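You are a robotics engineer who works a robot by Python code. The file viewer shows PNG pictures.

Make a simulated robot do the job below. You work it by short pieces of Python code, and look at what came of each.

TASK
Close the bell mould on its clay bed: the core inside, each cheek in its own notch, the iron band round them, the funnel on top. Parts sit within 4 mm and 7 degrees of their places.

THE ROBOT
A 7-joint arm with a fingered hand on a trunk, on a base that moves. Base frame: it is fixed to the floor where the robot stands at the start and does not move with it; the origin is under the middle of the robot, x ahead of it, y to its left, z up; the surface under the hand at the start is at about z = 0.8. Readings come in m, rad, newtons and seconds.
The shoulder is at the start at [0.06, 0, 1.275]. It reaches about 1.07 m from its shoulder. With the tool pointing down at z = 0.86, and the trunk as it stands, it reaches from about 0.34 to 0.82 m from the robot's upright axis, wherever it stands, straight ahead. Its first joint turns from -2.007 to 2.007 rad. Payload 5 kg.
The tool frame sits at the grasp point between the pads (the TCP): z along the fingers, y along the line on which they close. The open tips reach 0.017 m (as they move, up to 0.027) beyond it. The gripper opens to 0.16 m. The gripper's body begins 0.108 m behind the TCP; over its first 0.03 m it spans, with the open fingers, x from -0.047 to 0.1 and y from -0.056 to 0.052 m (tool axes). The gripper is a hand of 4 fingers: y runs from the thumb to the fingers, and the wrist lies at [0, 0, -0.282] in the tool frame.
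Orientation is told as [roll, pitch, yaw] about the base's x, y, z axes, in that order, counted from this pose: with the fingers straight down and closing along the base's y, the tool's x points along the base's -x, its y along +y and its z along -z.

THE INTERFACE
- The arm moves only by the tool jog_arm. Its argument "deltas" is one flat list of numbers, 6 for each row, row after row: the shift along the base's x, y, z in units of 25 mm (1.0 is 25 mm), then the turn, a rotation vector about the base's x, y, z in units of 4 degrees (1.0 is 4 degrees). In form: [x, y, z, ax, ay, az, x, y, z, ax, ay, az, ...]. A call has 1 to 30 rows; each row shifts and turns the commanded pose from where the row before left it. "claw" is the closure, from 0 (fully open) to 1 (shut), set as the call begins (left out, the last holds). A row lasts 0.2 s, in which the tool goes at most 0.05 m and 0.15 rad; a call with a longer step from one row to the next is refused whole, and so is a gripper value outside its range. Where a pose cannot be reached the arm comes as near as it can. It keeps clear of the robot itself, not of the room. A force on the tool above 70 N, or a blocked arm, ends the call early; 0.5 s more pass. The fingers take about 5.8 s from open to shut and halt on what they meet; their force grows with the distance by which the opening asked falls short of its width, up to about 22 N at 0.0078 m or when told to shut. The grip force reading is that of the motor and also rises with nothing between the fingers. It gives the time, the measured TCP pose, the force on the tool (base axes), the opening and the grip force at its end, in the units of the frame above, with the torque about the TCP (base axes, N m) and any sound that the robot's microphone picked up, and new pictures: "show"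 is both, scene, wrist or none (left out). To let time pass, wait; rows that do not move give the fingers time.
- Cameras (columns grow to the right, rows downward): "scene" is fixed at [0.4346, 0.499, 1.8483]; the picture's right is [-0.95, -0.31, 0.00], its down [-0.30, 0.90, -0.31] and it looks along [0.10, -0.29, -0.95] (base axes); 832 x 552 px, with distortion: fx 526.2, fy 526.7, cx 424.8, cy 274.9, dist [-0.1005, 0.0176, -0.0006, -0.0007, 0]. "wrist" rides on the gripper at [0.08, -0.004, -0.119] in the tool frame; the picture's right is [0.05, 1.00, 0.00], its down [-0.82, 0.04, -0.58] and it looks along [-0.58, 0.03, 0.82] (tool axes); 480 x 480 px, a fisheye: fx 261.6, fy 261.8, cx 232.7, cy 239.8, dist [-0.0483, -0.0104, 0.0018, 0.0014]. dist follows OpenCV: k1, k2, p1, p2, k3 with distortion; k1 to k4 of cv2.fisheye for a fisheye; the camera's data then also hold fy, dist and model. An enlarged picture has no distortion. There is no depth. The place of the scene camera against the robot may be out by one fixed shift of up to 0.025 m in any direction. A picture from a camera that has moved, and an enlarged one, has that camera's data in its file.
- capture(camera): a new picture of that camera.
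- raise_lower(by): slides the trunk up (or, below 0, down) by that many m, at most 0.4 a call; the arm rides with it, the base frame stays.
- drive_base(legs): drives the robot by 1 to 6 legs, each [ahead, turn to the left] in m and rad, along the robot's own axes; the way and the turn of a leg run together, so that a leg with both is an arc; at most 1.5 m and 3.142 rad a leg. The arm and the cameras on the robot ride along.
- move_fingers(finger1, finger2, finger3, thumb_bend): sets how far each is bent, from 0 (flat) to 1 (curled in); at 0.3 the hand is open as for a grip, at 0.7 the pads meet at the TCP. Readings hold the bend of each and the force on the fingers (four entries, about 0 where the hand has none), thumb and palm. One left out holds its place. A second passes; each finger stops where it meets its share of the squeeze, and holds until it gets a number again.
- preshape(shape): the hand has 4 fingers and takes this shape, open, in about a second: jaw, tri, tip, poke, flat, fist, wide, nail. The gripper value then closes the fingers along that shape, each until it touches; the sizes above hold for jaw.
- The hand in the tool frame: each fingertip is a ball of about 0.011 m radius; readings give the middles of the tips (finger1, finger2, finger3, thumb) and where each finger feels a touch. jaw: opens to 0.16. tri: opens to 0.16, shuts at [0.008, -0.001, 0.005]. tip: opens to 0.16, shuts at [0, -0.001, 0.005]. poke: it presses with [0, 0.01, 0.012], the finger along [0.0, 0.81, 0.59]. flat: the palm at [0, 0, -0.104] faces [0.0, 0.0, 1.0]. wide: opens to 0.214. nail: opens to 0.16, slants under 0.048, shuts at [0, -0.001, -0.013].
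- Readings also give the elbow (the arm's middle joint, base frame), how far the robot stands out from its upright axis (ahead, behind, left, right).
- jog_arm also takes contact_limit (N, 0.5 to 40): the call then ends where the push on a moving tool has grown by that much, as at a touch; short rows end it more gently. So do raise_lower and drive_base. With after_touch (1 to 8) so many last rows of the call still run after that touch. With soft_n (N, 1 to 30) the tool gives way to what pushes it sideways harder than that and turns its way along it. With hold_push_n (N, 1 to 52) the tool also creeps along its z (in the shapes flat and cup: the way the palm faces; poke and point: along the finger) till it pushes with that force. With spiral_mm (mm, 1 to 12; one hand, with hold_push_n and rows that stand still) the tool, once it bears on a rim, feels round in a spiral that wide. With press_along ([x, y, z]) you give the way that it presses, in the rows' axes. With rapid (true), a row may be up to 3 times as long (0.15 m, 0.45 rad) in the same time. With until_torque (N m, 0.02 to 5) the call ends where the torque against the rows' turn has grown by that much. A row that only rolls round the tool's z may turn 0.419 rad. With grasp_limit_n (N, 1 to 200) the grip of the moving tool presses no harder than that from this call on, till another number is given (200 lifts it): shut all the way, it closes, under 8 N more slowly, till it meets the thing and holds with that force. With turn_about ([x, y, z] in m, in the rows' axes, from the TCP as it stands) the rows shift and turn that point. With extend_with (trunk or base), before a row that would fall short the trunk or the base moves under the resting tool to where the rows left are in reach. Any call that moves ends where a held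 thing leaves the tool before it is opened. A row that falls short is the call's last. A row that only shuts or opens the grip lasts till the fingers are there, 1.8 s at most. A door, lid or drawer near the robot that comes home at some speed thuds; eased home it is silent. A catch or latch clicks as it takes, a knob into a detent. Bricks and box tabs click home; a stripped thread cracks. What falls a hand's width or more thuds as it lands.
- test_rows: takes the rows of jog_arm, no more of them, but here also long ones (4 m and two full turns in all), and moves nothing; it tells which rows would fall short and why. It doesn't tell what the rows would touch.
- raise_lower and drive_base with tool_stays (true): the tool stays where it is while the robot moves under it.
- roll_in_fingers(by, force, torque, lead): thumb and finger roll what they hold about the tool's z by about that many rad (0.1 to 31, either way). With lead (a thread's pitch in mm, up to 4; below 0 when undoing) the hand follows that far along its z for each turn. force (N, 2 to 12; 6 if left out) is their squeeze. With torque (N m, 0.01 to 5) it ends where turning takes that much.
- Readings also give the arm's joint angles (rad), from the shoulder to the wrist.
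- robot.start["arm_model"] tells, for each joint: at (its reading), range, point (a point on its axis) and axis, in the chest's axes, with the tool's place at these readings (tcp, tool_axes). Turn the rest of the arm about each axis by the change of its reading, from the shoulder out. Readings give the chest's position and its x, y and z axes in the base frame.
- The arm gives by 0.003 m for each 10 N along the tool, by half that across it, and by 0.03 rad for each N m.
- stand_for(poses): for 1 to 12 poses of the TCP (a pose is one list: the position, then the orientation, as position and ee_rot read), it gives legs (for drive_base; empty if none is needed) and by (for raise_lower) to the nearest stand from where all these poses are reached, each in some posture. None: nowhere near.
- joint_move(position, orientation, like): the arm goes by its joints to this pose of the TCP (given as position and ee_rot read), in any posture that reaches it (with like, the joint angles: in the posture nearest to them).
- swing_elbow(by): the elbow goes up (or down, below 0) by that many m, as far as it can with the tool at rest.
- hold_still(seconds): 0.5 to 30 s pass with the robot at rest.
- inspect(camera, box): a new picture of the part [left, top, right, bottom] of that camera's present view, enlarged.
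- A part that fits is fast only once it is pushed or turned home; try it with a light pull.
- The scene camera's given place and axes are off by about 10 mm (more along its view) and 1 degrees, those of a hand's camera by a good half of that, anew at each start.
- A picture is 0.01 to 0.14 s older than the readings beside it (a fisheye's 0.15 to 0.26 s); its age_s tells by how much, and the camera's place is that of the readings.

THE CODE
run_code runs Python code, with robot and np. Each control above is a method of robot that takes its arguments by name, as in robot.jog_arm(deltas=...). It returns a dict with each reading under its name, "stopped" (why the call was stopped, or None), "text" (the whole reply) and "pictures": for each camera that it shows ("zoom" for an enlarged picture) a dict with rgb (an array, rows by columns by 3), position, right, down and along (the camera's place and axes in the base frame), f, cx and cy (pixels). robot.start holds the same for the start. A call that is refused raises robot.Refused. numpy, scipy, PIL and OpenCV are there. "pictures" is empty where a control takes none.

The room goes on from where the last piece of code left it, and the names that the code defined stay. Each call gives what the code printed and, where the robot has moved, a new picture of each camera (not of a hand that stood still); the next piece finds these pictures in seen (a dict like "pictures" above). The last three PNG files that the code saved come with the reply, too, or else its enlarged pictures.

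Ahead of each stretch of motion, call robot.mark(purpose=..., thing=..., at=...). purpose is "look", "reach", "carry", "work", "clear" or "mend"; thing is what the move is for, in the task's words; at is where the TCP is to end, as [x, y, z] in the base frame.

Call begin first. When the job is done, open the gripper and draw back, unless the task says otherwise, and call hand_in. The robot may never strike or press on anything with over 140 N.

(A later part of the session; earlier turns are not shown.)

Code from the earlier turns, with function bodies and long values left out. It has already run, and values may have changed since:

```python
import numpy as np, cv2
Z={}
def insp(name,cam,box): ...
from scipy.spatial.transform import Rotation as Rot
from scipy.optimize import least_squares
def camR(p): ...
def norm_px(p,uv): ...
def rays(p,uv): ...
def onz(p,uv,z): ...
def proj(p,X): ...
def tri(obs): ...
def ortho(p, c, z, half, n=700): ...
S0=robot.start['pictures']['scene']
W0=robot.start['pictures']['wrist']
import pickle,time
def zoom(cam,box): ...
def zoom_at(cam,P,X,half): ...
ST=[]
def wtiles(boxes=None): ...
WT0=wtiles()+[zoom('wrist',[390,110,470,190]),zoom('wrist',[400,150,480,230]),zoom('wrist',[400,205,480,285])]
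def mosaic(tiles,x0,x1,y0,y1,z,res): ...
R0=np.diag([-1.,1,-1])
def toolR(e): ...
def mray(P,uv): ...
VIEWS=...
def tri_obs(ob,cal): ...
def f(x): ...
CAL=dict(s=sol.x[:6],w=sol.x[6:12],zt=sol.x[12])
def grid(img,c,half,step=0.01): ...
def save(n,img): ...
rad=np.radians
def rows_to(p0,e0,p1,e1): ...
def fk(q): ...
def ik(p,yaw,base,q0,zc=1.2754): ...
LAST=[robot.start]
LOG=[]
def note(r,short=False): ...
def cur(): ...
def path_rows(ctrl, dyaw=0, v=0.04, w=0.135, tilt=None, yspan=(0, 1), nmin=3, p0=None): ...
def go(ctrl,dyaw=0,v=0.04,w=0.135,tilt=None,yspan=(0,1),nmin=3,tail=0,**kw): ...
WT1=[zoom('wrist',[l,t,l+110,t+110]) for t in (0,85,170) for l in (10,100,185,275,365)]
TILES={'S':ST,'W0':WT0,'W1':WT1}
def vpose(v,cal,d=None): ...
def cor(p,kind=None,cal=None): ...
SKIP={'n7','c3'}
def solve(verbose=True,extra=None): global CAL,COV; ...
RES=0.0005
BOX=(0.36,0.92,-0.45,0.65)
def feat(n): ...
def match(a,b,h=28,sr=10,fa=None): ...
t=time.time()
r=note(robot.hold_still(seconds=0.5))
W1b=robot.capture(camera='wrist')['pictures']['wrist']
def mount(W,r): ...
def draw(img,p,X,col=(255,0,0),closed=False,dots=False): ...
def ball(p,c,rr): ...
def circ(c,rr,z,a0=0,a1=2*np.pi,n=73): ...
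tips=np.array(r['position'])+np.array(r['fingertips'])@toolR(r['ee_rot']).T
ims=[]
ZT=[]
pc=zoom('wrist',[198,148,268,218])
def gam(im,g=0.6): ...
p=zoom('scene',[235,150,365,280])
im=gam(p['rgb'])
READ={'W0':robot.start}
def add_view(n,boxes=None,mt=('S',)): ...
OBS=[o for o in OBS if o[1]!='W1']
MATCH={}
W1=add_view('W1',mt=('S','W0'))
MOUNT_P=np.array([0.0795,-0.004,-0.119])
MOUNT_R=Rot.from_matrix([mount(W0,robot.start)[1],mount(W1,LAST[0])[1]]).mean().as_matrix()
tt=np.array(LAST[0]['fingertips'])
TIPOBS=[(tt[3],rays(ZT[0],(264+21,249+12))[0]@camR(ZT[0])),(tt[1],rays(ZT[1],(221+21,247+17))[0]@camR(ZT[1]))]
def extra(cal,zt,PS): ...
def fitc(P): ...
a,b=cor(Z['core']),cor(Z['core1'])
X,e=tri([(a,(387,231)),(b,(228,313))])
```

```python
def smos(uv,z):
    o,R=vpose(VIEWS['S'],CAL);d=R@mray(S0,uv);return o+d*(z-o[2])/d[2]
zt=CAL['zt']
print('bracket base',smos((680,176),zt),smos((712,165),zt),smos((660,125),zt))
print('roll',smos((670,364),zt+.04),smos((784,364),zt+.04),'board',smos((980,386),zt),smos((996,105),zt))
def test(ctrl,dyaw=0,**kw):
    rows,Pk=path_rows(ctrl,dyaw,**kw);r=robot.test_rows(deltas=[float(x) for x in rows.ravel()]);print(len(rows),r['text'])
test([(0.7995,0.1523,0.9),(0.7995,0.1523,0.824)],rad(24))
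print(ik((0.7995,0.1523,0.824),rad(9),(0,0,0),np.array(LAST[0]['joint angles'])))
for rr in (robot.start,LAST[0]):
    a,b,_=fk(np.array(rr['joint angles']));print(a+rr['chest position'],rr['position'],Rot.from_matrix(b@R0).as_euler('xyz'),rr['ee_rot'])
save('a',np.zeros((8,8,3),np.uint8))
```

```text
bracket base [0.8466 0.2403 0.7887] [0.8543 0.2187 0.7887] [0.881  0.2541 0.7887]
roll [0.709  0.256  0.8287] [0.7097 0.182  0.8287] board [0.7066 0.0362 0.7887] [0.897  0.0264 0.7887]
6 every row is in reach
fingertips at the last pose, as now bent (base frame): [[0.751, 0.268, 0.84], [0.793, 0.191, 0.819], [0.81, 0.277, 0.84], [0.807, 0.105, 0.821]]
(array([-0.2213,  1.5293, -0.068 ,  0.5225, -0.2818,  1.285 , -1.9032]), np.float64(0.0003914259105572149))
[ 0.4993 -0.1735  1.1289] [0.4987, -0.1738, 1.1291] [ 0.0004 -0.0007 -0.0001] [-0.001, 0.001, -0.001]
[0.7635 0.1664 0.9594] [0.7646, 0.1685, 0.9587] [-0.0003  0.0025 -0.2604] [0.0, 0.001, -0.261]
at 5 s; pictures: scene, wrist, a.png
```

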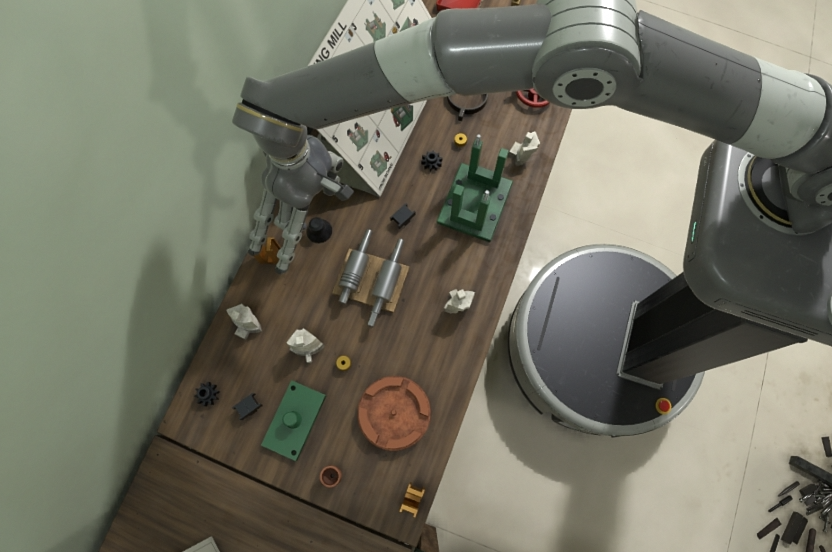

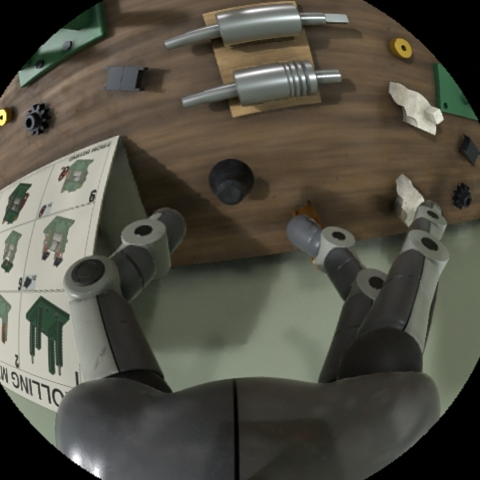

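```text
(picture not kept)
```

```python
def wpic(): return robot.capture(camera='wrist')['pictures']['wrist']
def tcp_of(W):
    Rt=camR(W)@MOUNT_R.T;return np.array(W['position'])-Rt@MOUNT_P,Rot.from_matrix(Rt@R0).as_euler('xyz')
def cur(): return tcp_of(wpic())
print(cur())
robot.mark(purpose='reach',thing='the core',at=[0.7995,0.1535,0.826])
r=go([(0.7995,0.1535,0.92),(0.7995,0.1535,0.827)],rad(24),v=0.02,yspan=(0,0.5),claw=0.68,tail=3)
print(cur())
W2=add_view('W2',mt=())
p=zoom('wrist',[160,160,320,320]);Z['core2']=p;im=gam(p['rgb']);q=cor(p)
for rr,z in((0.01,0.8298),(0.015,0.8249),(0.0272,0.7897)): draw(im,q,circ((0.7995,0.1523),rr,z))
save('a',im)
```

```text
(array([0.7647, 0.1671, 0.9596]), array([ 0.0004,  0.0015, -0.2624]))
stop: None | pos [0.8006, 0.1518, 0.8282] rot [0.002, -0.002, 0.156] F [0.0, 0.5, 0.5] M [0.05, 0.02, -0.01] open 0.0512 gf 0.1
   ff [0.0, 0.1, 0.1, 0.0, 0.0, 0.0] tips [[0.0299, 0.1221, -0.0125], [0.0002, 0.0356, 0.0066], [-0.0301, 0.1248, -0.015], [-0.0004, -0.0378, 0.0043]] q [-0.197, 1.518, 0.019, 0.532, -0.377, 1.283, -1.876] chest [0.0004, -0.0001, 1.2754]
(array([0.8006, 0.1531, 0.8274]), array([ 0.0021, -0.0029,  0.1546]))
at 8 s; pictures: scene, wrist, a.png
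```

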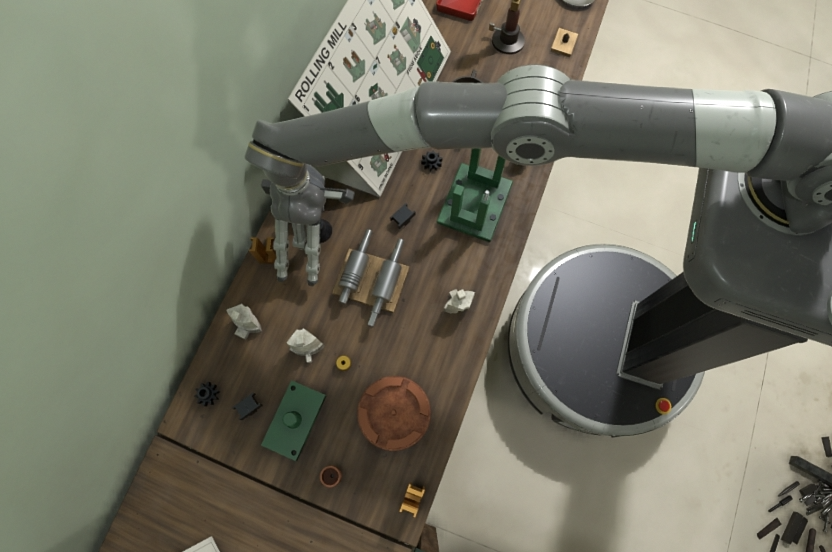

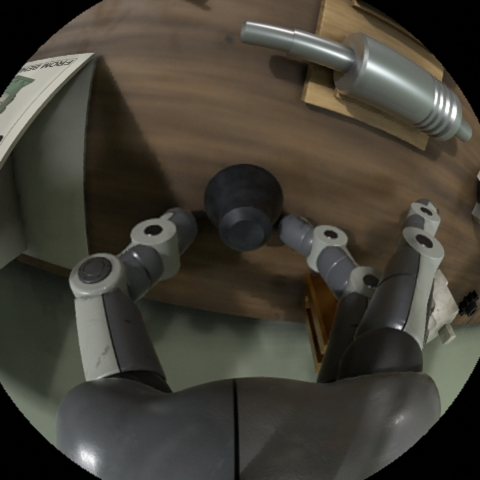

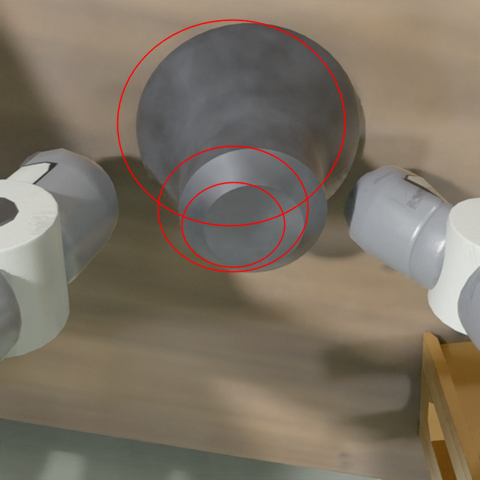

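```python
r=note(robot.hold_still(seconds=0.5));print(cur())
W2=add_view('W2',mt=())
p=zoom('wrist',[160,160,320,320])
print('shift',cv2.phaseCorrelate(p['rgb'][:150].mean(2),Z['core2']['rgb'][:150].mean(2)));Z['core2']=p
def addobs(k,vn,p,uv,s=0.001): OBS.append((k,vn,rays(p,uv)[0]@camR(p),s))
addobs('coretop','S',Z['core'],(381,222),0.0004);addobs('coretop','W1',Z['core1'],(228,329));addobs('coretop','W2',p,(254,226),0.002)
print(match('S','W2',sr=18),match('W1','W2',sr=18));solve(extra=extra)
print(tri_obs([o for o in OBS if o[0]=='coretop'],CAL))
save('a',gam(p['rgb']))
```

```text
stop: None | pos [0.8006, 0.1518, 0.8283] rot [0.002, -0.002, 0.156] F [0.1, 0.4, -0.1] M [-0.01, -0.02, -0.01] open 0.0512 gf 0.0
   ff [0.1, 0.0, 0.0, 0.1, 0.0, 0.1] tips [[0.0299, 0.1221, -0.0125], [0.0002, 0.0356, 0.0066], [-0.0301, 0.1248, -0.015], [-0.0004, -0.0378, 0.0043]] q [-0.197, 1.518, 0.019, 0.532, -0.377, 1.283, -1.876] chest [0.0003, -0.0001, 1.2754]
(array([0.8006, 0.1531, 0.8276]), array([ 0.002 , -0.003 ,  0.1546]))
shift ((0.11054805388386058, 0.3629297291822553), 1.0003635598943443)
52 70
S W1 347 med |e| [0.3902 0.3051] mm [0.0978 0.3103]
W0 W1 111 med |e| [0.3679 0.3056] mm [0.0858 0.2561]
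S W0 368 med |e| [0.2939 0.3037] mm [0.1087 0.3407]
S W2 52 med |e| [0.4117 0.3077] mm [0.1149 0.4993]
W1 W2 70 med |e| [0.3814 0.2539] mm [0.1073 0.2534]
cost 385.83700843561786 {'s': array([-0.012 ,  0.0056,  0.0465,  0.0093, -0.0031, -0.0084]), 'w': array([-0.0015, -0.0016, -0.006 ,  0.0005, -0.0167,  0.0107]), 'zt': np.float64(0.7916459566567581)} 
sd [0.003  0.0015 0.0044 0.0005 0.0008 0.0019 0.0013 0.0013 0.0043 0.0009 0.0014 0.002  0.0036]
W0 [ 0.1436  0.0761  0.2788 -0.7411 -0.2383  2.0292]
W1 [ 0.4731 -0.1813 -0.059  -0.0115 -0.0085 -1.355 ]
W2 [-2.3825 -0.0333 -0.3995  0.9711  0.0875  0.0416]
(array([0.7967, 0.1538, 0.8318]), array([-0.6491, -0.5786, -0.0297,  0.3166, -0.093 ,  0.156 ,  0.0459,  0.6297,  0.1471]))
at 8 s; pictures: scene, wrist, a.png
```

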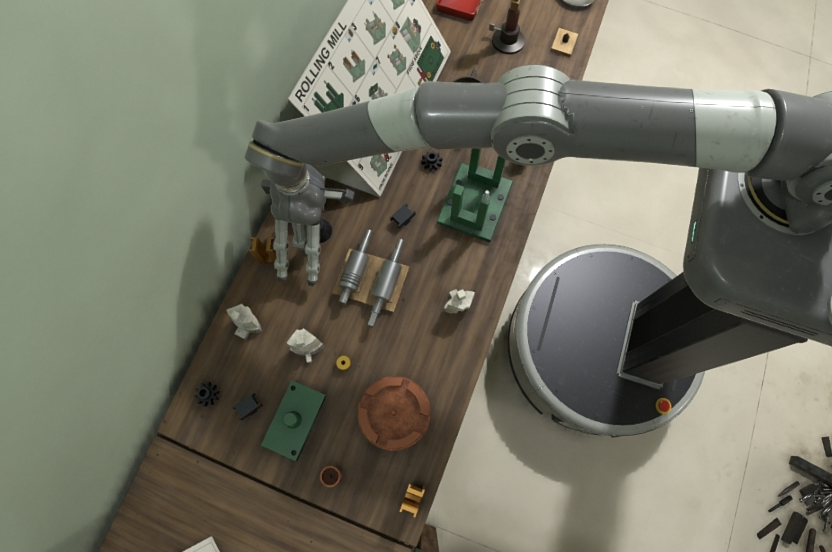

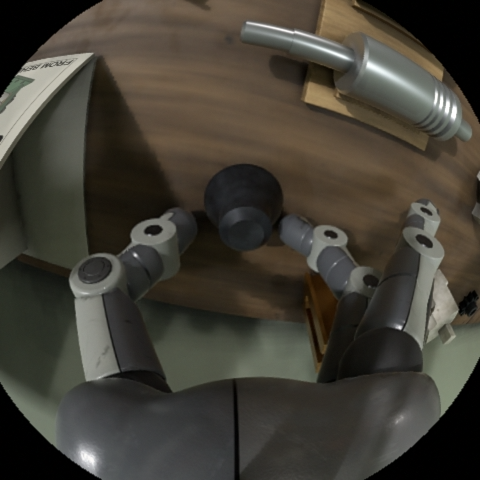

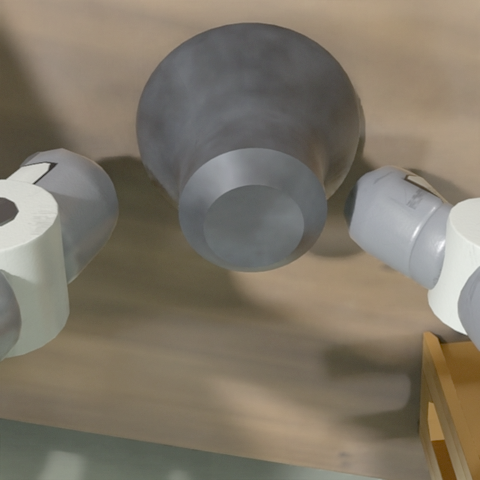

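```python
def pose_read(r):
    Rt=toolR(r['ee_rot']);return np.array(r['position'])+Rt@MOUNT_P,Rt@MOUNT_R
def setpose(p,r):
    o,R=pose_read(r);p['orig']=p.get('orig',(p['position'],camR(p)));p.update(position=o,right=R[:,0],down=R[:,1],along=R[:,2],tcp=np.array(r['position']),Rt=toolR(r['ee_rot']));return p
for n in('W0','W1','W2'):
    VIEWS[n]['pos'],VIEWS[n]['R']=pose_read(READ[n]);VIEWS[n]['d']=np.zeros(6)
    for p in TILES[n]: setpose(p,READ[n])
setpose(Z['core1'],READ['W1']);setpose(Z['core2'],READ['W2']);setpose(Z['wch4'],READ['W0']);setpose(Z['wband'],READ['W0'])
solve(extra=extra)
X,e=tri_obs([o for o in OBS if o[0]=='coretop'],CAL);print(X,e)
def zoom(cam,box):
    p=robot.inspect(camera=cam,box=[int(round(b)) for b in box])['pictures']['zoom']
    return setpose(p,LAST[0]) if cam=='wrist' else p
def wpic(): return setpose(robot.capture(camera='wrist')['pictures']['wrist'],LAST[0])
def cur(): return np.array(LAST[0]['position']),np.array(LAST[0]['ee_rot'])
def add_view(n,boxes=None,mt=('S',)):
    W=wpic()
    boxes=boxes or [[l,t,l+110,t+110] for t in (0,85,170) for l in (10,100,185,275,365)]
    TILES[n]=[zoom('wrist',b) for b in boxes]
    VIEWS[n]=dict(kind='w',pos=np.array(W['position']),R=camR(W),d=np.zeros(6));READ[n]={k:v for k,v in LAST[0].items() if k!='pictures'}
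    for m in mt: print('match',m,n,match(m,n))
    return W
print('core in tool',toolR(cur()[1]).T@(X-cur()[0]))
p=Z['core2'];im=gam(p['rgb']);q=cor(p)
for rr,z in((0.01,X[2]),(0.015,X[2]-.005),(0.027,CAL['zt']+.001)): draw(im,q,circ(X,rr,z))
for t_ in np.array(LAST[0]['fingertips'])[[1,3]]: draw(im,q,ball(q,cur()[0]+toolR(cur()[1])@t_,0.011),(0,255,0))
save('a',im)
```

```text
S W1 347 med |e| [0.3916 0.3095] mm [0.0984 0.3118]
W0 W1 111 med |e| [0.3675 0.3099] mm [0.0861 0.2588]
S W0 368 med |e| [0.2933 0.3058] mm [0.109  0.3396]
S W2 52 med |e| [0.3869 0.3125] mm [0.12   0.5016]
W1 W2 70 med |e| [0.3766 0.2877] mm [0.0989 0.248 ]
cost 383.58828450474374 {'s': array([-0.0118,  0.0063,  0.0462,  0.0093, -0.0041, -0.0113]), 'w': array([-0.0015, -0.0014, -0.0037,  0.0005, -0.0152,  0.0087]), 'zt': np.float64(0.7899212383523877)} 
sd [0.002  0.0014 0.0034 0.0005 0.0008 0.0018 0.0012 0.0012 0.0029 0.001  0.0013 0.0017 0.0027]
W0 [ 0.1936 -0.0151  0.6099 -1.1253  0.4537  0.1205]
W1 [ 0.2051  0.2996 -1.4939  0.4154 -0.2613 -0.6073]
W2 [-0.4778 -0.4106 -0.0045  0.5415 -0.2992  0.6771]
[0.7979 0.1548 0.8301] [-0.6539 -0.568  -0.0365  0.3399 -0.0811  0.1653  0.0253  0.5965  0.1286]
core in tool [ 0.0022  0.0034 -0.0018]
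at 8 s; pictures: a.png
```

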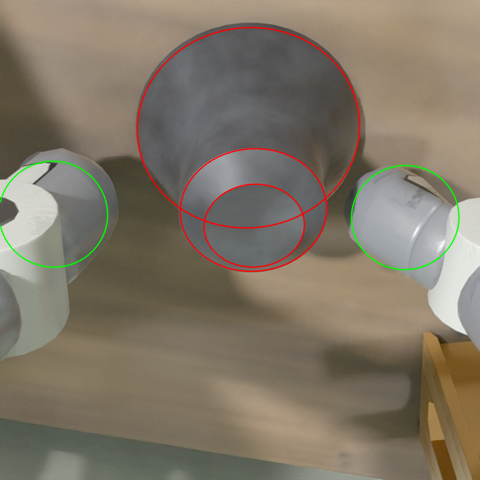

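```python
p,e=cur();tg=p+toolR(e)@[0.0022,0.0044,0.0045]
robot.mark(purpose='reach',thing='the core',at=tg.tolist())
r=go([tg],claw=1.0,grasp_limit_n=12,nmin=2,tail=6)
p=zoom('wrist',[160,160,320,320]);Z['core3']=p;save('a',gam(p['rgb']))
```

```text
stop: None | pos [0.7968, 0.1567, 0.8224] rot [0.004, -0.002, 0.158] F [0.5, 0.8, 2.2] M [0.06, 0.02, -0.02] open 0.0324 gf 4.9
   ff [0.0, 4.5, 0.1, 0.1, 2.6, 0.1] tips [[0.0303, 0.1131, -0.0052], [-0.0001, 0.0256, 0.0062], [-0.0308, 0.1145, -0.0072], [-0.0001, -0.0291, 0.0037]] q [-0.202, 1.513, 0.023, 0.553, -0.372, 1.262, -1.864] chest [0.0002, 0.0, 1.2754]
at 10 s; pictures: scene, wrist, a.png
```

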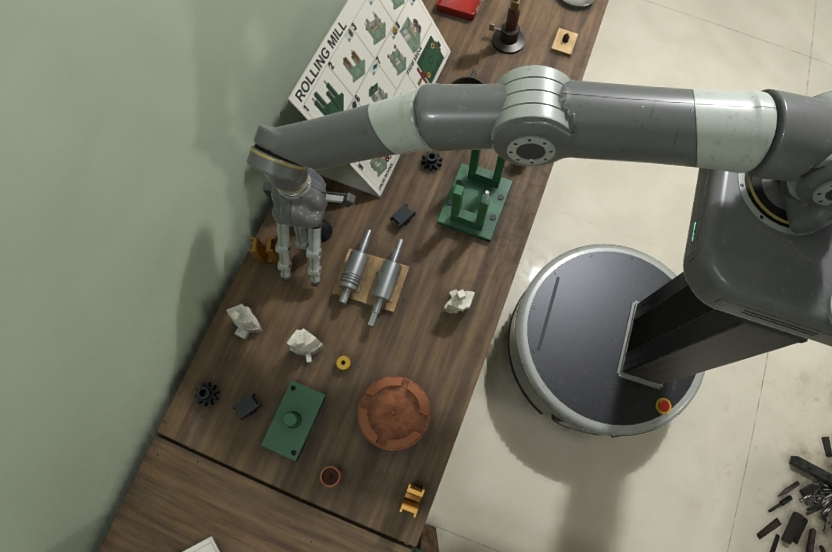

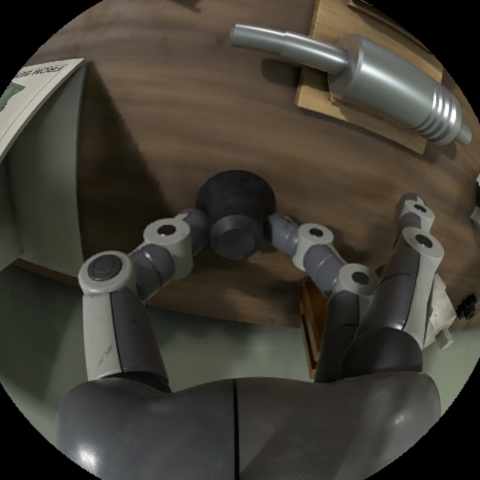

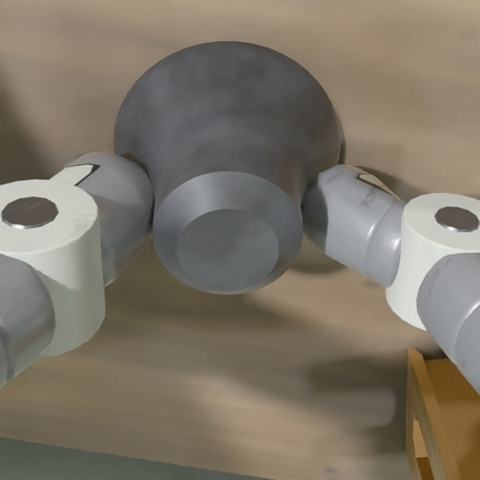

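```python
peg,_=tri_obs([o for o in OBS if o[0]=='peg'],CAL);print(peg)
p,e=cur()
robot.mark(purpose='carry',thing='the core',at=[peg[0],peg[1],0.835])
def go(ctrl,dyaw=0,v=0.04,w=0.135,tilt=None,yspan=(0,1),nmin=3,tail=0,pre=None,**kw):
    p0=cur()[0];head=np.zeros((0,6))
    if pre is not None:
        head=np.zeros((len(pre),6));head[:,2]=np.array(pre)/0.025;p0=p0+[0,0,sum(pre)]
    rows,Pk=path_rows(ctrl,dyaw,v,w,tilt,yspan,nmin,p0=p0)
    rows=np.vstack([head,rows,np.zeros((tail,6))])
    assert len(rows)<=30,len(rows)
    return note(robot.jog_arm(deltas=[float(x) for x in rows.ravel()],**kw))
r=go([(p[0],p[1],0.94),(0.66,0.30,0.96),(peg[0]+0.002,peg[1],0.94),(peg[0]+0.002,peg[1],0.872)],rad(-90)-e[2],v=0.03,yspan=(0.25,0.9),pre=[0,0,0.004],tail=3)
W3=add_view('W3',mt=())
p=zoom('wrist',[110,70,360,320]);Z['bed3']=p;save('a',gam(p['rgb'],.8))
p=zoom('wrist',[160,160,320,320]);Z['core4']=p;save('b',gam(p['rgb']))
```

```text
[0.5229 0.4526 0.815 ]
stop: stopped in row 7: the held thing left the tool; the commanded pose is now the measured one | pos [0.7823, 0.1695, 0.9039] rot [0.002, -0.004, 0.156] F [0.1, 1.1, 0.2] M [0.04, -0.02, 0.01] open 0.0039 gf 0.0
   ff [0.0, 0.1, 0.0, 0.0, 0.0, 0.0] tips [[0.0288, 0.124, -0.0149], [0.0001, 0.0108, 0.0075], [-0.0296, 0.1258, -0.0152], [-0.001, -0.0166, 0.0044]] q [-0.22, 1.276, 0.028, 0.824, -0.367, 1.22, -1.82] chest [0.0001, -0.0001, 1.2754]
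at 12 s; pictures: scene, wrist, a.png, b.png
```

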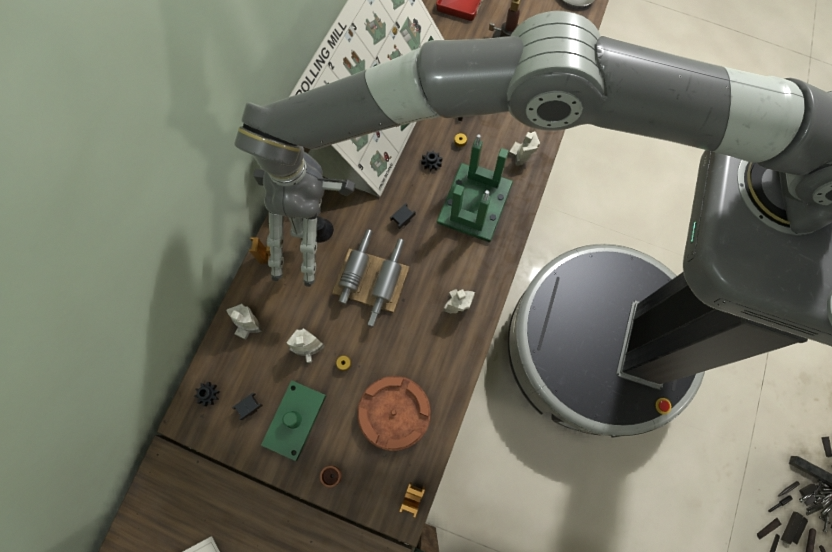

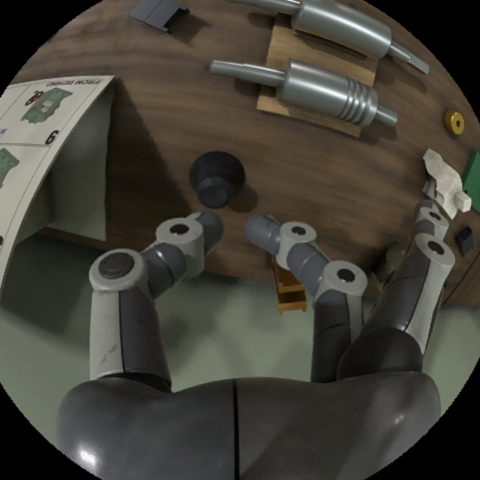

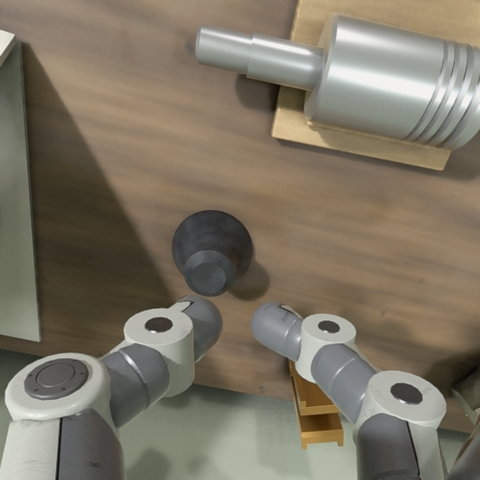

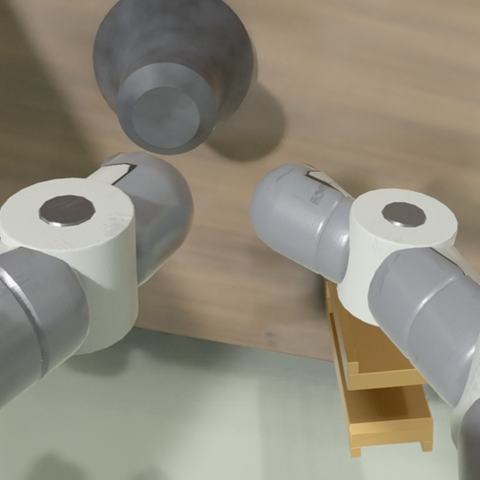

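```python
print(r['text'])
r=note(robot.hold_still(seconds=0.5))
W3=add_view('W3',mt=('S','W1'))
solve(extra=extra)
p=zoom('wrist',[160,130,320,290]);Z['core4']=p;im=gam(p['rgb']);q=cor(p)
X,e=tri_obs([o for o in OBS if o[0]=='coretop'],CAL);print(X)
for rr,z in((0.01,X[2]),(0.015,X[2]-.005),(0.027,CAL['zt']+.001)): draw(im,q,circ(X,rr,z))
for t_ in np.array(LAST[0]['fingertips'])[[1,3]]: draw(im,q,ball(q,cur()[0]+toolR(cur()[1])@t_,0.011),(0,255,0))
p=Z['core3'];im2=gam(p['rgb']);q=cor(p)
for rr,z in((0.01,X[2]),(0.015,X[2]-.005),(0.027,CAL['zt']+.001)): draw(im2,q,circ(X,rr,z))
rr=[l for l in LOG if abs(l['opening']-0.0324)<1e-4][0];print(rr)
for t_ in np.array(rr['fingertips'])[[1,3]]: draw(im2,q,ball(q,p['tcp']+p['Rt']@t_,0.011),(0,255,0))
save('a',cv2.resize(np.hstack([im,im2]),None,fx=1.6,fy=1.6,interpolation=cv2.INTER_CUBIC))
p=zoom('scene',[270,190,370,270]);im=gam(p['rgb']);q=cor(p);Z['core5']=p
for rr,z in((0.01,X[2]),(0.015,X[2]-.005),(0.027,CAL['zt']+.001)): draw(im,q,circ(X,rr,z))
save('b',im)
```

```text
time_s: 12.3
position: [0.7823, 0.1695, 0.9039]
ee_rot: [0.002, -0.004, 0.156]
force: [0.1, 1.1, 0.2]
moment: [0.04, -0.02, 0.01]
opening: 0.0039
gripper_force: 0.0
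shape: tip
bend: [0.02, 0.7, 0.02, 0.68]
finger forces: [0.0, 0.1, 0.0, 0.0, 0.0, 0.0]
fingertips: [[0.0288, 0.124, -0.0149], [0.0001, 0.0108, 0.0075], [-0.0296, 0.1258, -0.0152], [-0.001, -0.0166, 0.0044]]
joint angles: [-0.22, 1.276, 0.028, 0.824, -0.367, 1.22, -1.82]
elbow: [0.4342, 0.0847, 1.3498]
joints allow a turn about the tool's z of: [5.236, -1.222]
trunk travel left (down, up): [-0.884, 0.106]
robot x, y, heading: [0.001, 0.0015, -0.0]
stands out: [0.837, 0.302, 0.345, 0.345]
chest position: [0.0001, -0.0001, 1.2754]
chest axes: [[1.0, 0.0, 0.0001], [0.0, 1.0, -0.0002], [-0.0001, 0.0002, 1.0]]
stopped in row 7: the held thing left the tool; the commanded pose is now the measured one
stop: None | pos [0.7824, 0.1696, 0.9035] rot [0.002, -0.002, 0.156] F [0.0, -0.6, 0.2] M [-0.06, 0.02, 0.01] open 0.0001 gf 2.8
   ff [0.0, 0.0, 0.0, 0.1, 0.0, 0.0] tips [[0.0288, 0.124, -0.0149], [0.0006, 0.0071, 0.0067], [-0.0298, 0.1238, -0.0155], [-0.0002, -0.0113, 0.0045]] q [-0.22, 1.278, 0.028, 0.82, -0.367, 1.223, -1.822] chest [0.0003, -0.0001, 1.2754]
match S W3 169
match W1 W3 204
S W1 347 med |e| [0.3917 0.3227] mm [0.103  0.3167]
W0 W1 111 med |e| [0.3738 0.3041] mm [0.0897 0.2611]
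S W0 368 med |e| [0.2884 0.3121] mm [0.1106 0.3409]
S W2 52 med |e| [0.3949 0.3087] mm [0.1246 0.5003]
W1 W2 70 med |e| [0.3738 0.291 ] mm [0.1037 0.2469]
S W3 169 med |e| [0.3474 0.2319] mm [0.0846 0.3016]
W1 W3 204 med |e| [0.2393 0.1866] mm [0.0675 0.1242]
cost 509.2982546471302 {'s': array([-0.0114,  0.007 ,  0.0455,  0.0096, -0.0042, -0.011 ]), 'w': array([-0.0012, -0.0014, -0.0045,  0.0002, -0.0157,  0.0087]), 'zt': np.float64(0.7905444278136554)} 
sd [0.0016 0.0014 0.0031 0.0005 0.0007 0.0016 0.0012 0.0012 0.0027 0.0008 0.0013 0.0016 0.0026]
W0 [ 0.3568  0.0983  0.6083 -0.8999  0.841   0.2386]
W1 [ 0.2223  0.3435 -1.5008  0.5126  0.1588 -0.5024]
W2 [-0.2814 -0.2255  0.0643  0.5035 -0.0384  0.6867]
W3 [-0.2164 -0.313  -0.0802 -0.1431 -1.3921 -0.2023]
[0.7975 0.1552 0.8308]
{'stopped': None, 'time_s': 10.3, 'position': [0.7968, 0.1567, 0.8224], 'ee_rot': [0.004, -0.002, 0.158], 'force': [0.5, 0.8, 2.2], 'mean force': [0.03, 1.06, 1.17], 'moment': [0.06, 0.02, -0.02], 'opening': 0.0324, 'gripper_force': 4.9, 'shape': 'tip', 'bend': [0.12, 0.62, 0.11, 0.61], 'finger forces': [0.0, 4.5, 0.1, 0.1, 2.6, 0.1], 'fingertips': [[0.0303, 0.1131, -0.0052], [-0.0001, 0.0256, 0.0062], [-0.0308, 0.1145, -0.0072], [-0.0001, -0.0291, 0.0037]], 'touch': [None, [0.0033, 0.0219, 0.016], None, [0.0032, -0.0206, 0.009]], 'joint angles': [-0.202, 1.513, 0.023, 0.553, -0.372, 1.262, -1.864], 'elbow': [0.4406, 0.0786, 1.2572], "joints allow a turn about the tool's z of": [5.061, -1.222], 'trunk travel left (down, up)': [-0.884, 0.106], 'robot x, y, heading': [0.001, 0.0015, -0.0], 'stands out': [0.851, 0.302, 0.345, 0.345], 'chest position': [0.0002, 0.0, 1.2754], 'chest axes': [[1.0, 0.0001, 0.0], [-0.0001, 1.0, -0.0002], [0.0, 0.0002, 1.0]]}
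at 13 s; pictures: scene, wrist, a.png, b.png
```

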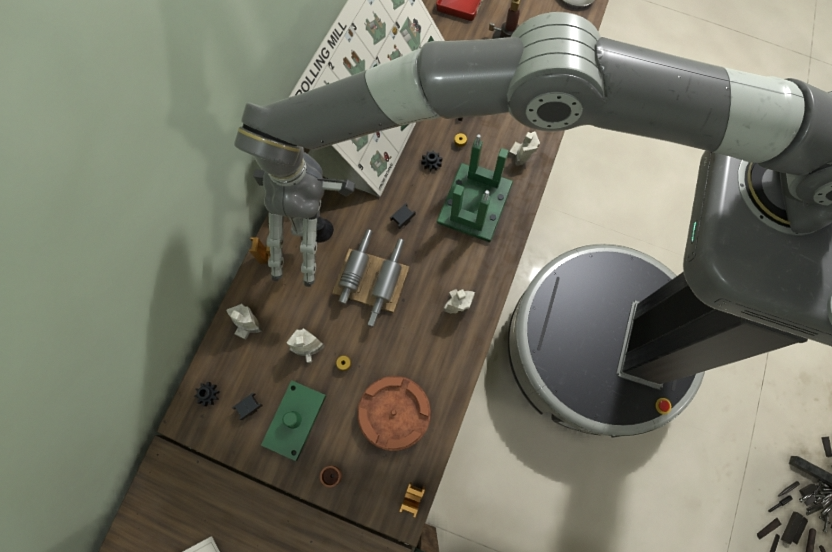

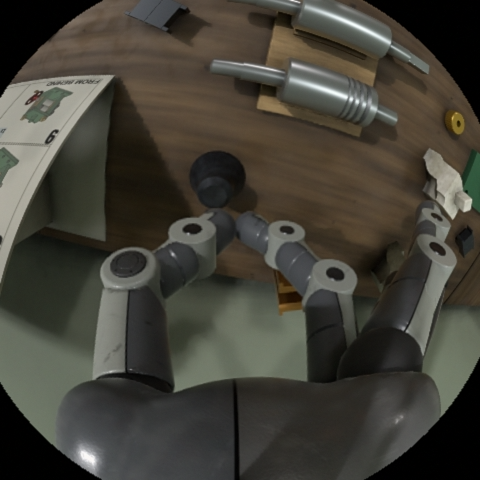

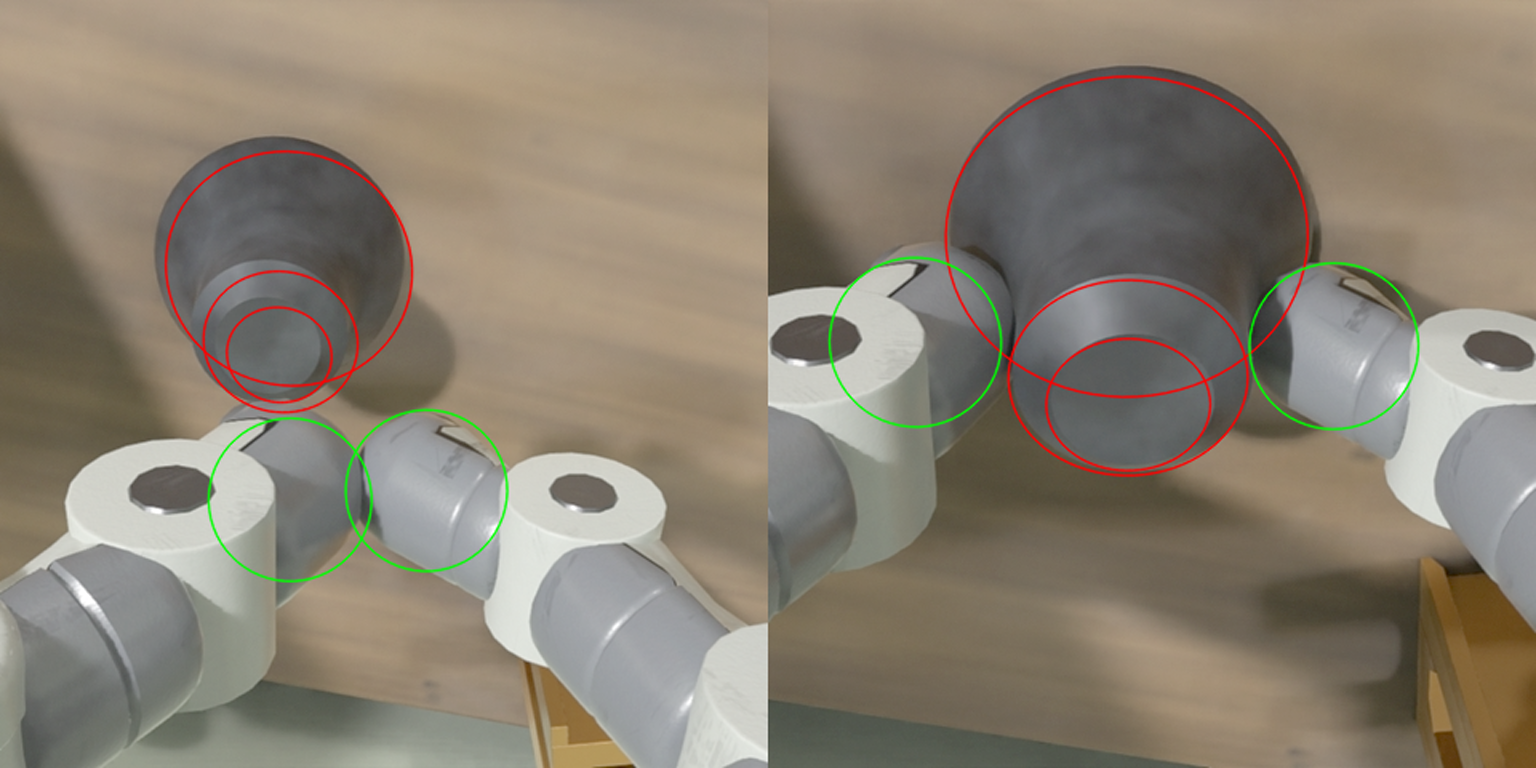

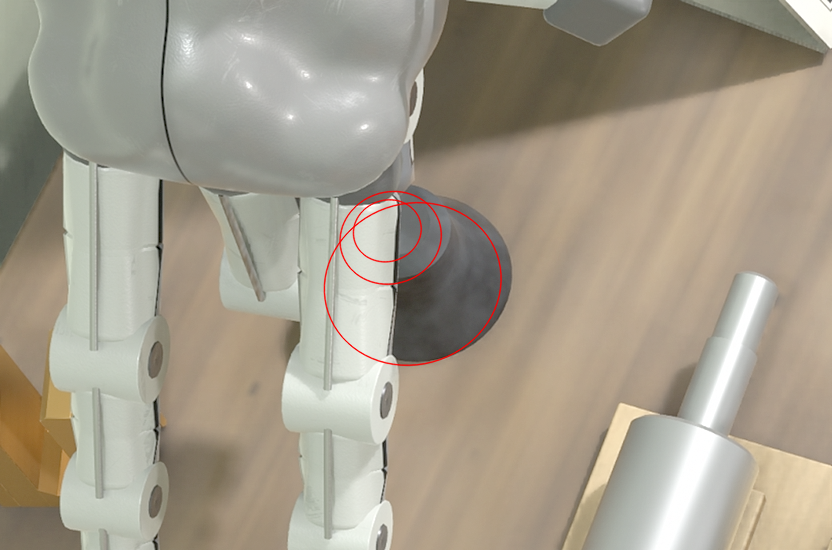

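```python
a=zoom('wrist',[405,143,480,223]);Z['ch2w']=a
b=zoom('scene',[270,315,340,372]);Z['ch2s']=b
def up(im,k=2): return cv2.resize(im,None,fx=k,fy=k,interpolation=cv2.INTER_CUBIC)
save('a',up(a['rgb']));save('b',b['rgb'])
c=Z['core2']['rgb'][0:290,110:400].astype(float).mean(2);c=cv2.GaussianBlur(c,(0,0),1)
d=Z['core']['rgb'][140:430,240:530].astype(float).mean(2)
save('c',up(np.hstack([np.clip((c-15)*4,0,255),np.clip((d-15)*2.5,0,255)]).astype(np.uint8),2.5))
```

```text
at 13 s; pictures: a.png, b.png, c.png
```

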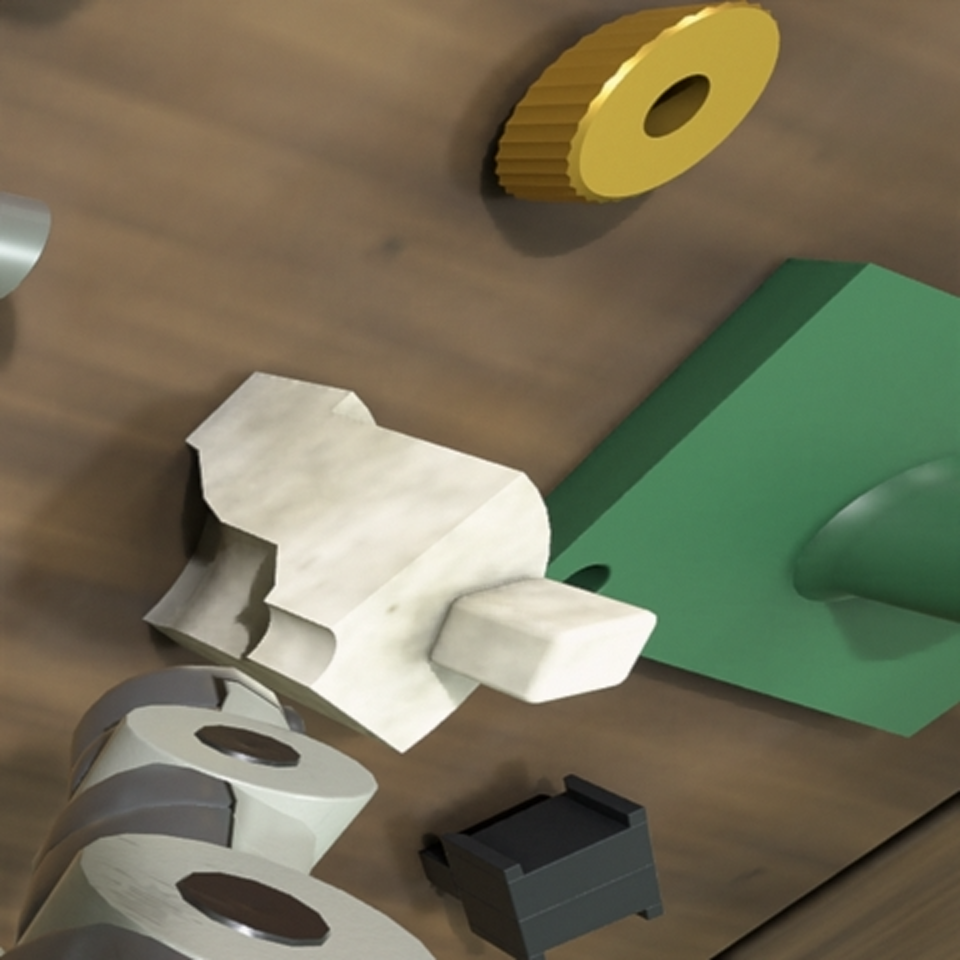

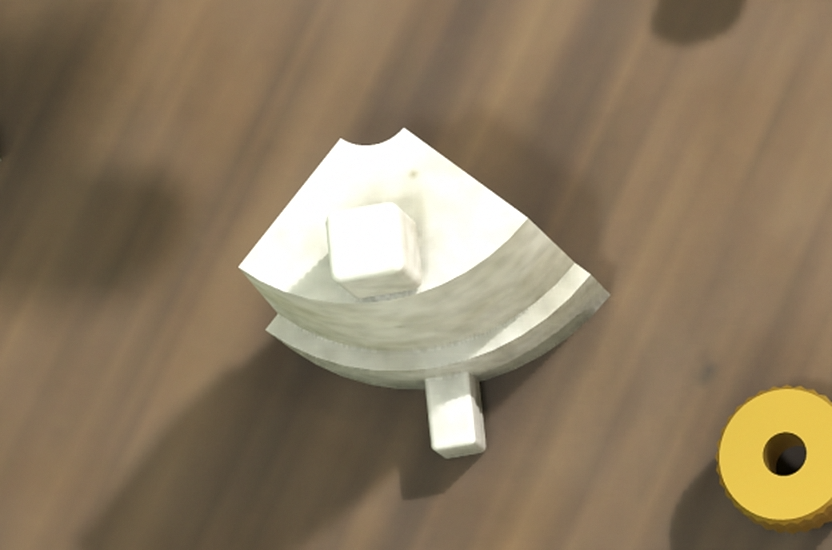

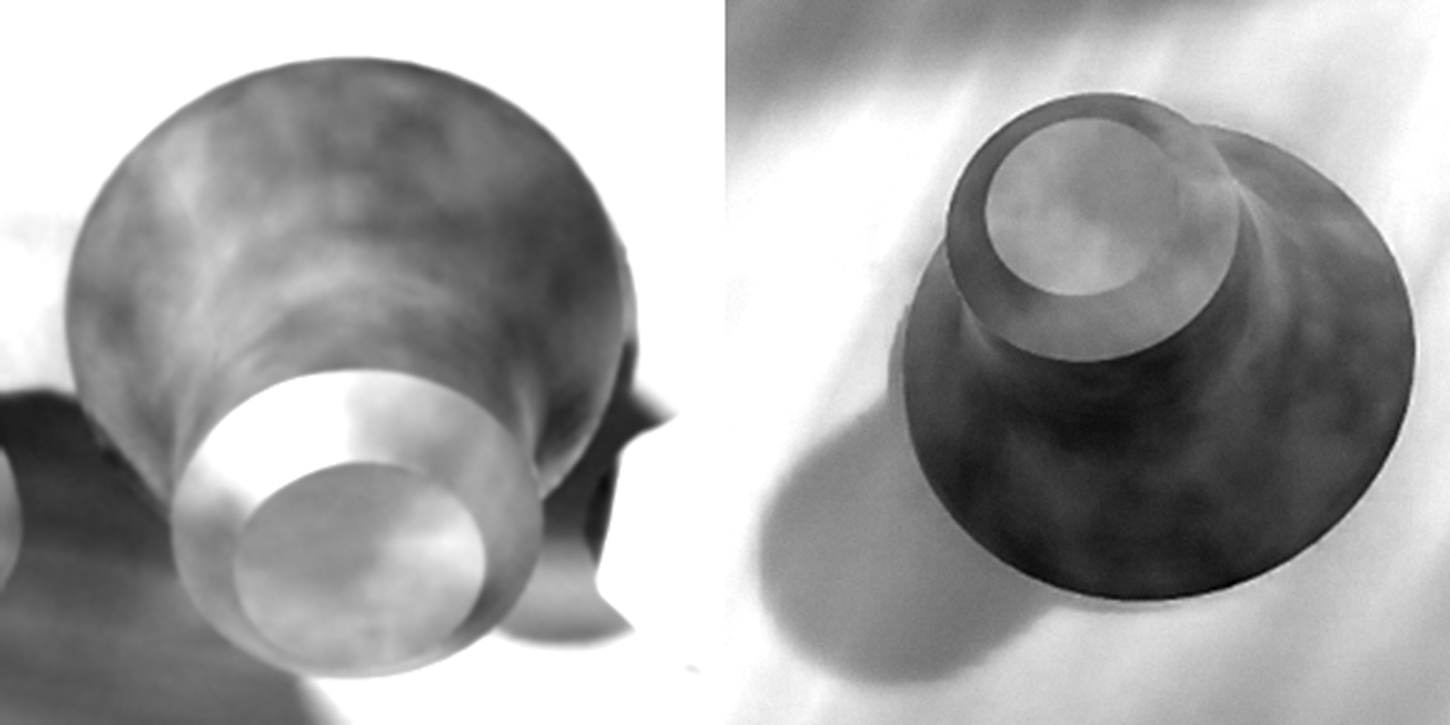

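```python
a,b=cor(Z['ch2w']),cor(Z['ch2s'])
h=lambda u:(np.array(u)+0.5)/2-0.5
P={}
for k,u,v in [('topA',(523,473),(527,218)),('holeA',(329,627),(404,127)),('topB',(403,753),(238,267)),('holeB',(308,689),(340,138)),('botA',(255,373),(609,294)),('shA',(353,391),(588,274)),('shiA',(332,413),(575,264))]:
    P[k],e=tri([(a,h(u)),(b,v)]);print(k,P[k],e)
d=P['topA']-P['holeA'];d[2]=0;d/=np.linalg.norm(d);n=np.cross(d,[0,0,1])
d2=P['topB']-P['holeB'];d2[2]=0;d2/=np.linalg.norm(d2)
print(np.degrees(np.arctan2(d[1],d[0])),np.degrees(np.arctan2(d2[1],d2[0])))
s=np.linalg.solve(np.c_[d[:2],-d2[:2]],(P['holeB']-P['holeA'])[:2]);apex=P['holeA']+d*s[0];print('apex',apex,s)
for u in [(186,441),(198,447),(204,498),(222,522),(277,545),(276,582),(265,601),(329,627),(523,473),(332,413),(353,391),(255,373)]:
    rr=rays(a,h(u))[0];X=a['position']+rr*((P['topA']-a['position'])@n)/(rr@n);print(round((X-apex)@d*1000,1),round((X[2]-CAL['zt'])*1000,1))
print('knob top',tri([(a,h((598,651))),(b,(366,245))]))
```

```text
topA [0.7009 0.3747 0.8505] [0.0001 0.0001]
holeA [0.7304 0.3657 0.8503] [0. 0.]
topB [0.7499 0.4015 0.8506] [0.0001 0.0001]
holeB [0.7415 0.3718 0.8505] [0.0003 0.0003]
botA [0.6948 0.3763 0.7908] [0.0001 0.0001]
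shA [0.6947 0.3764 0.8127] [0.0001 0.0001]
shiA [0.6984 0.3755 0.8128] [0.0004 0.0004]
163.11398411422616 74.15539022826536
apex [0.7391 0.3631 0.8503] [-0.009 -0.009]
30.7 0.5
30.3 4.3
21.7 16.3
18.7 24.4
18.2 38.1
12.5 44.6
8.9 46.4
9.0 59.8
39.8 60.0
42.1 22.6
46.5 22.0
46.1 0.1
knob top (array([0.7227, 0.3915, 0.868 ]), array([0.0003, 0.0003]))
at 13 s; pictures: none, as the robot has not moved
```

```python
X,_=tri_obs([o for o in OBS if o[0]=='coretop'],CAL)
C=onz(cor(Z['core4']),(272/1.6,344/1.6),X[2])[0];print(C)
p,e=cur();tg=np.array([C[0],C[1],0.8268])+toolR(e)@[0,0.0017,0]
robot.mark(purpose='mend',thing='the core',at=tg.tolist())
r=go([(tg[0],tg[1],0.88),tg],v=0.009,claw=0.72,tail=2)
def show_core(n='a'):
    p=zoom('wrist',[160,160,320,320]);im=gam(p['rgb']);q=cor(p)
    for rr,z in((0.01,X[2]),(0.015,X[2]-.005),(0.0273,CAL['zt'])): draw(im,q,circ(C,rr,z))
    save(n,up(im,1.5));return p
Z['core6']=show_core()
```

```text
[0.7954 0.1536 0.8308]
stop: None | pos [0.7953, 0.1555, 0.8264] rot [0.002, -0.002, 0.156] F [-0.3, 0.7, 0.4] M [0.01, -0.01, -0.02] open 0.0452 gf 0.2
   ff [0.0, 0.0, 0.0, 0.0, 0.0, 0.0] tips [[0.0305, 0.1253, -0.0148], [-0.0002, 0.0333, 0.0059], [-0.0304, 0.1247, -0.0152], [-0.0001, -0.0344, 0.0049]] q [-0.199, 1.489, 0.03, 0.595, -0.375, 1.241, -1.854] chest [0.0004, -0.0001, 1.2754]
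at 16 s; pictures: scene, wrist, a.png
```

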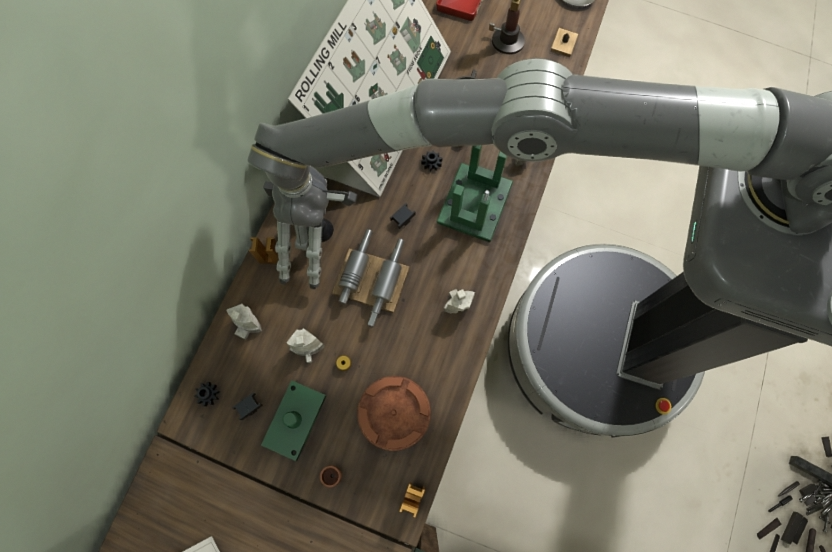

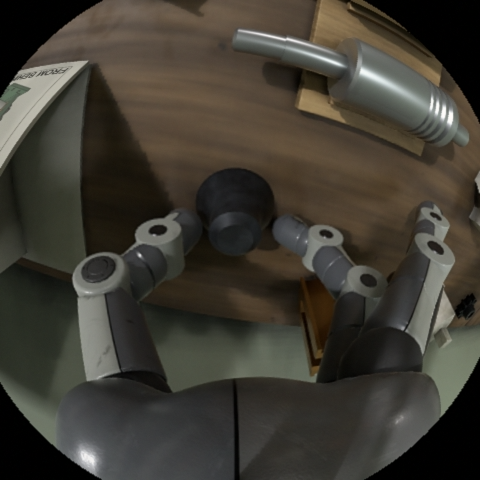

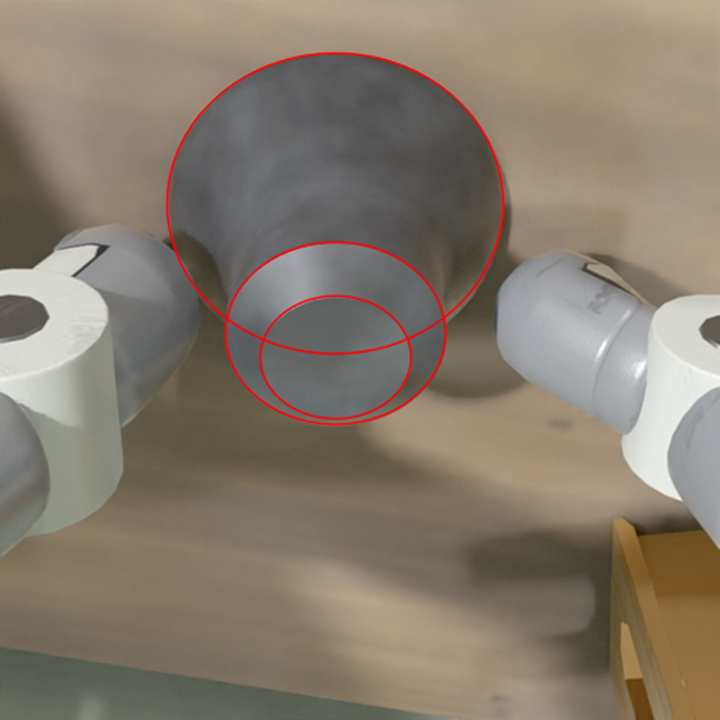

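```python
def still(n,**kw): return note(robot.jog_arm(deltas=[0.0]*6*n,**kw))
r=still(9,claw=1.0,grasp_limit_n=12);print(r.get('touch'),r.get('mean force'),r['bend'],r['time_s'])
Z['core7']=show_core()
```

```text
stop: None | pos [0.7956, 0.1556, 0.8269] rot [0.004, -0.002, 0.156] F [1.7, 0.4, 1.1] M [0.07, 0.01, -0.04] open 0.0273 gf 9.7
   ff [0.1, 7.5, 0.0, 0.0, 7.7, 0.0] tips [[0.0298, 0.0945, 0.0043], [-0.0001, 0.0233, 0.0056], [-0.03, 0.0939, 0.0053], [0.0004, -0.0273, 0.0036]] q [-0.197, 1.491, 0.03, 0.593, -0.374, 1.243, -1.855] chest [0.0003, -0.0002, 1.2754]
[None, [0.0032, 0.0186, 0.0135], None, [0.0024, -0.0164, 0.0072]] [0.54, -0.23, 0.71] [0.27, 0.64, 0.27, 0.63] 18.8
at 19 s; pictures: scene, wrist, a.png
```

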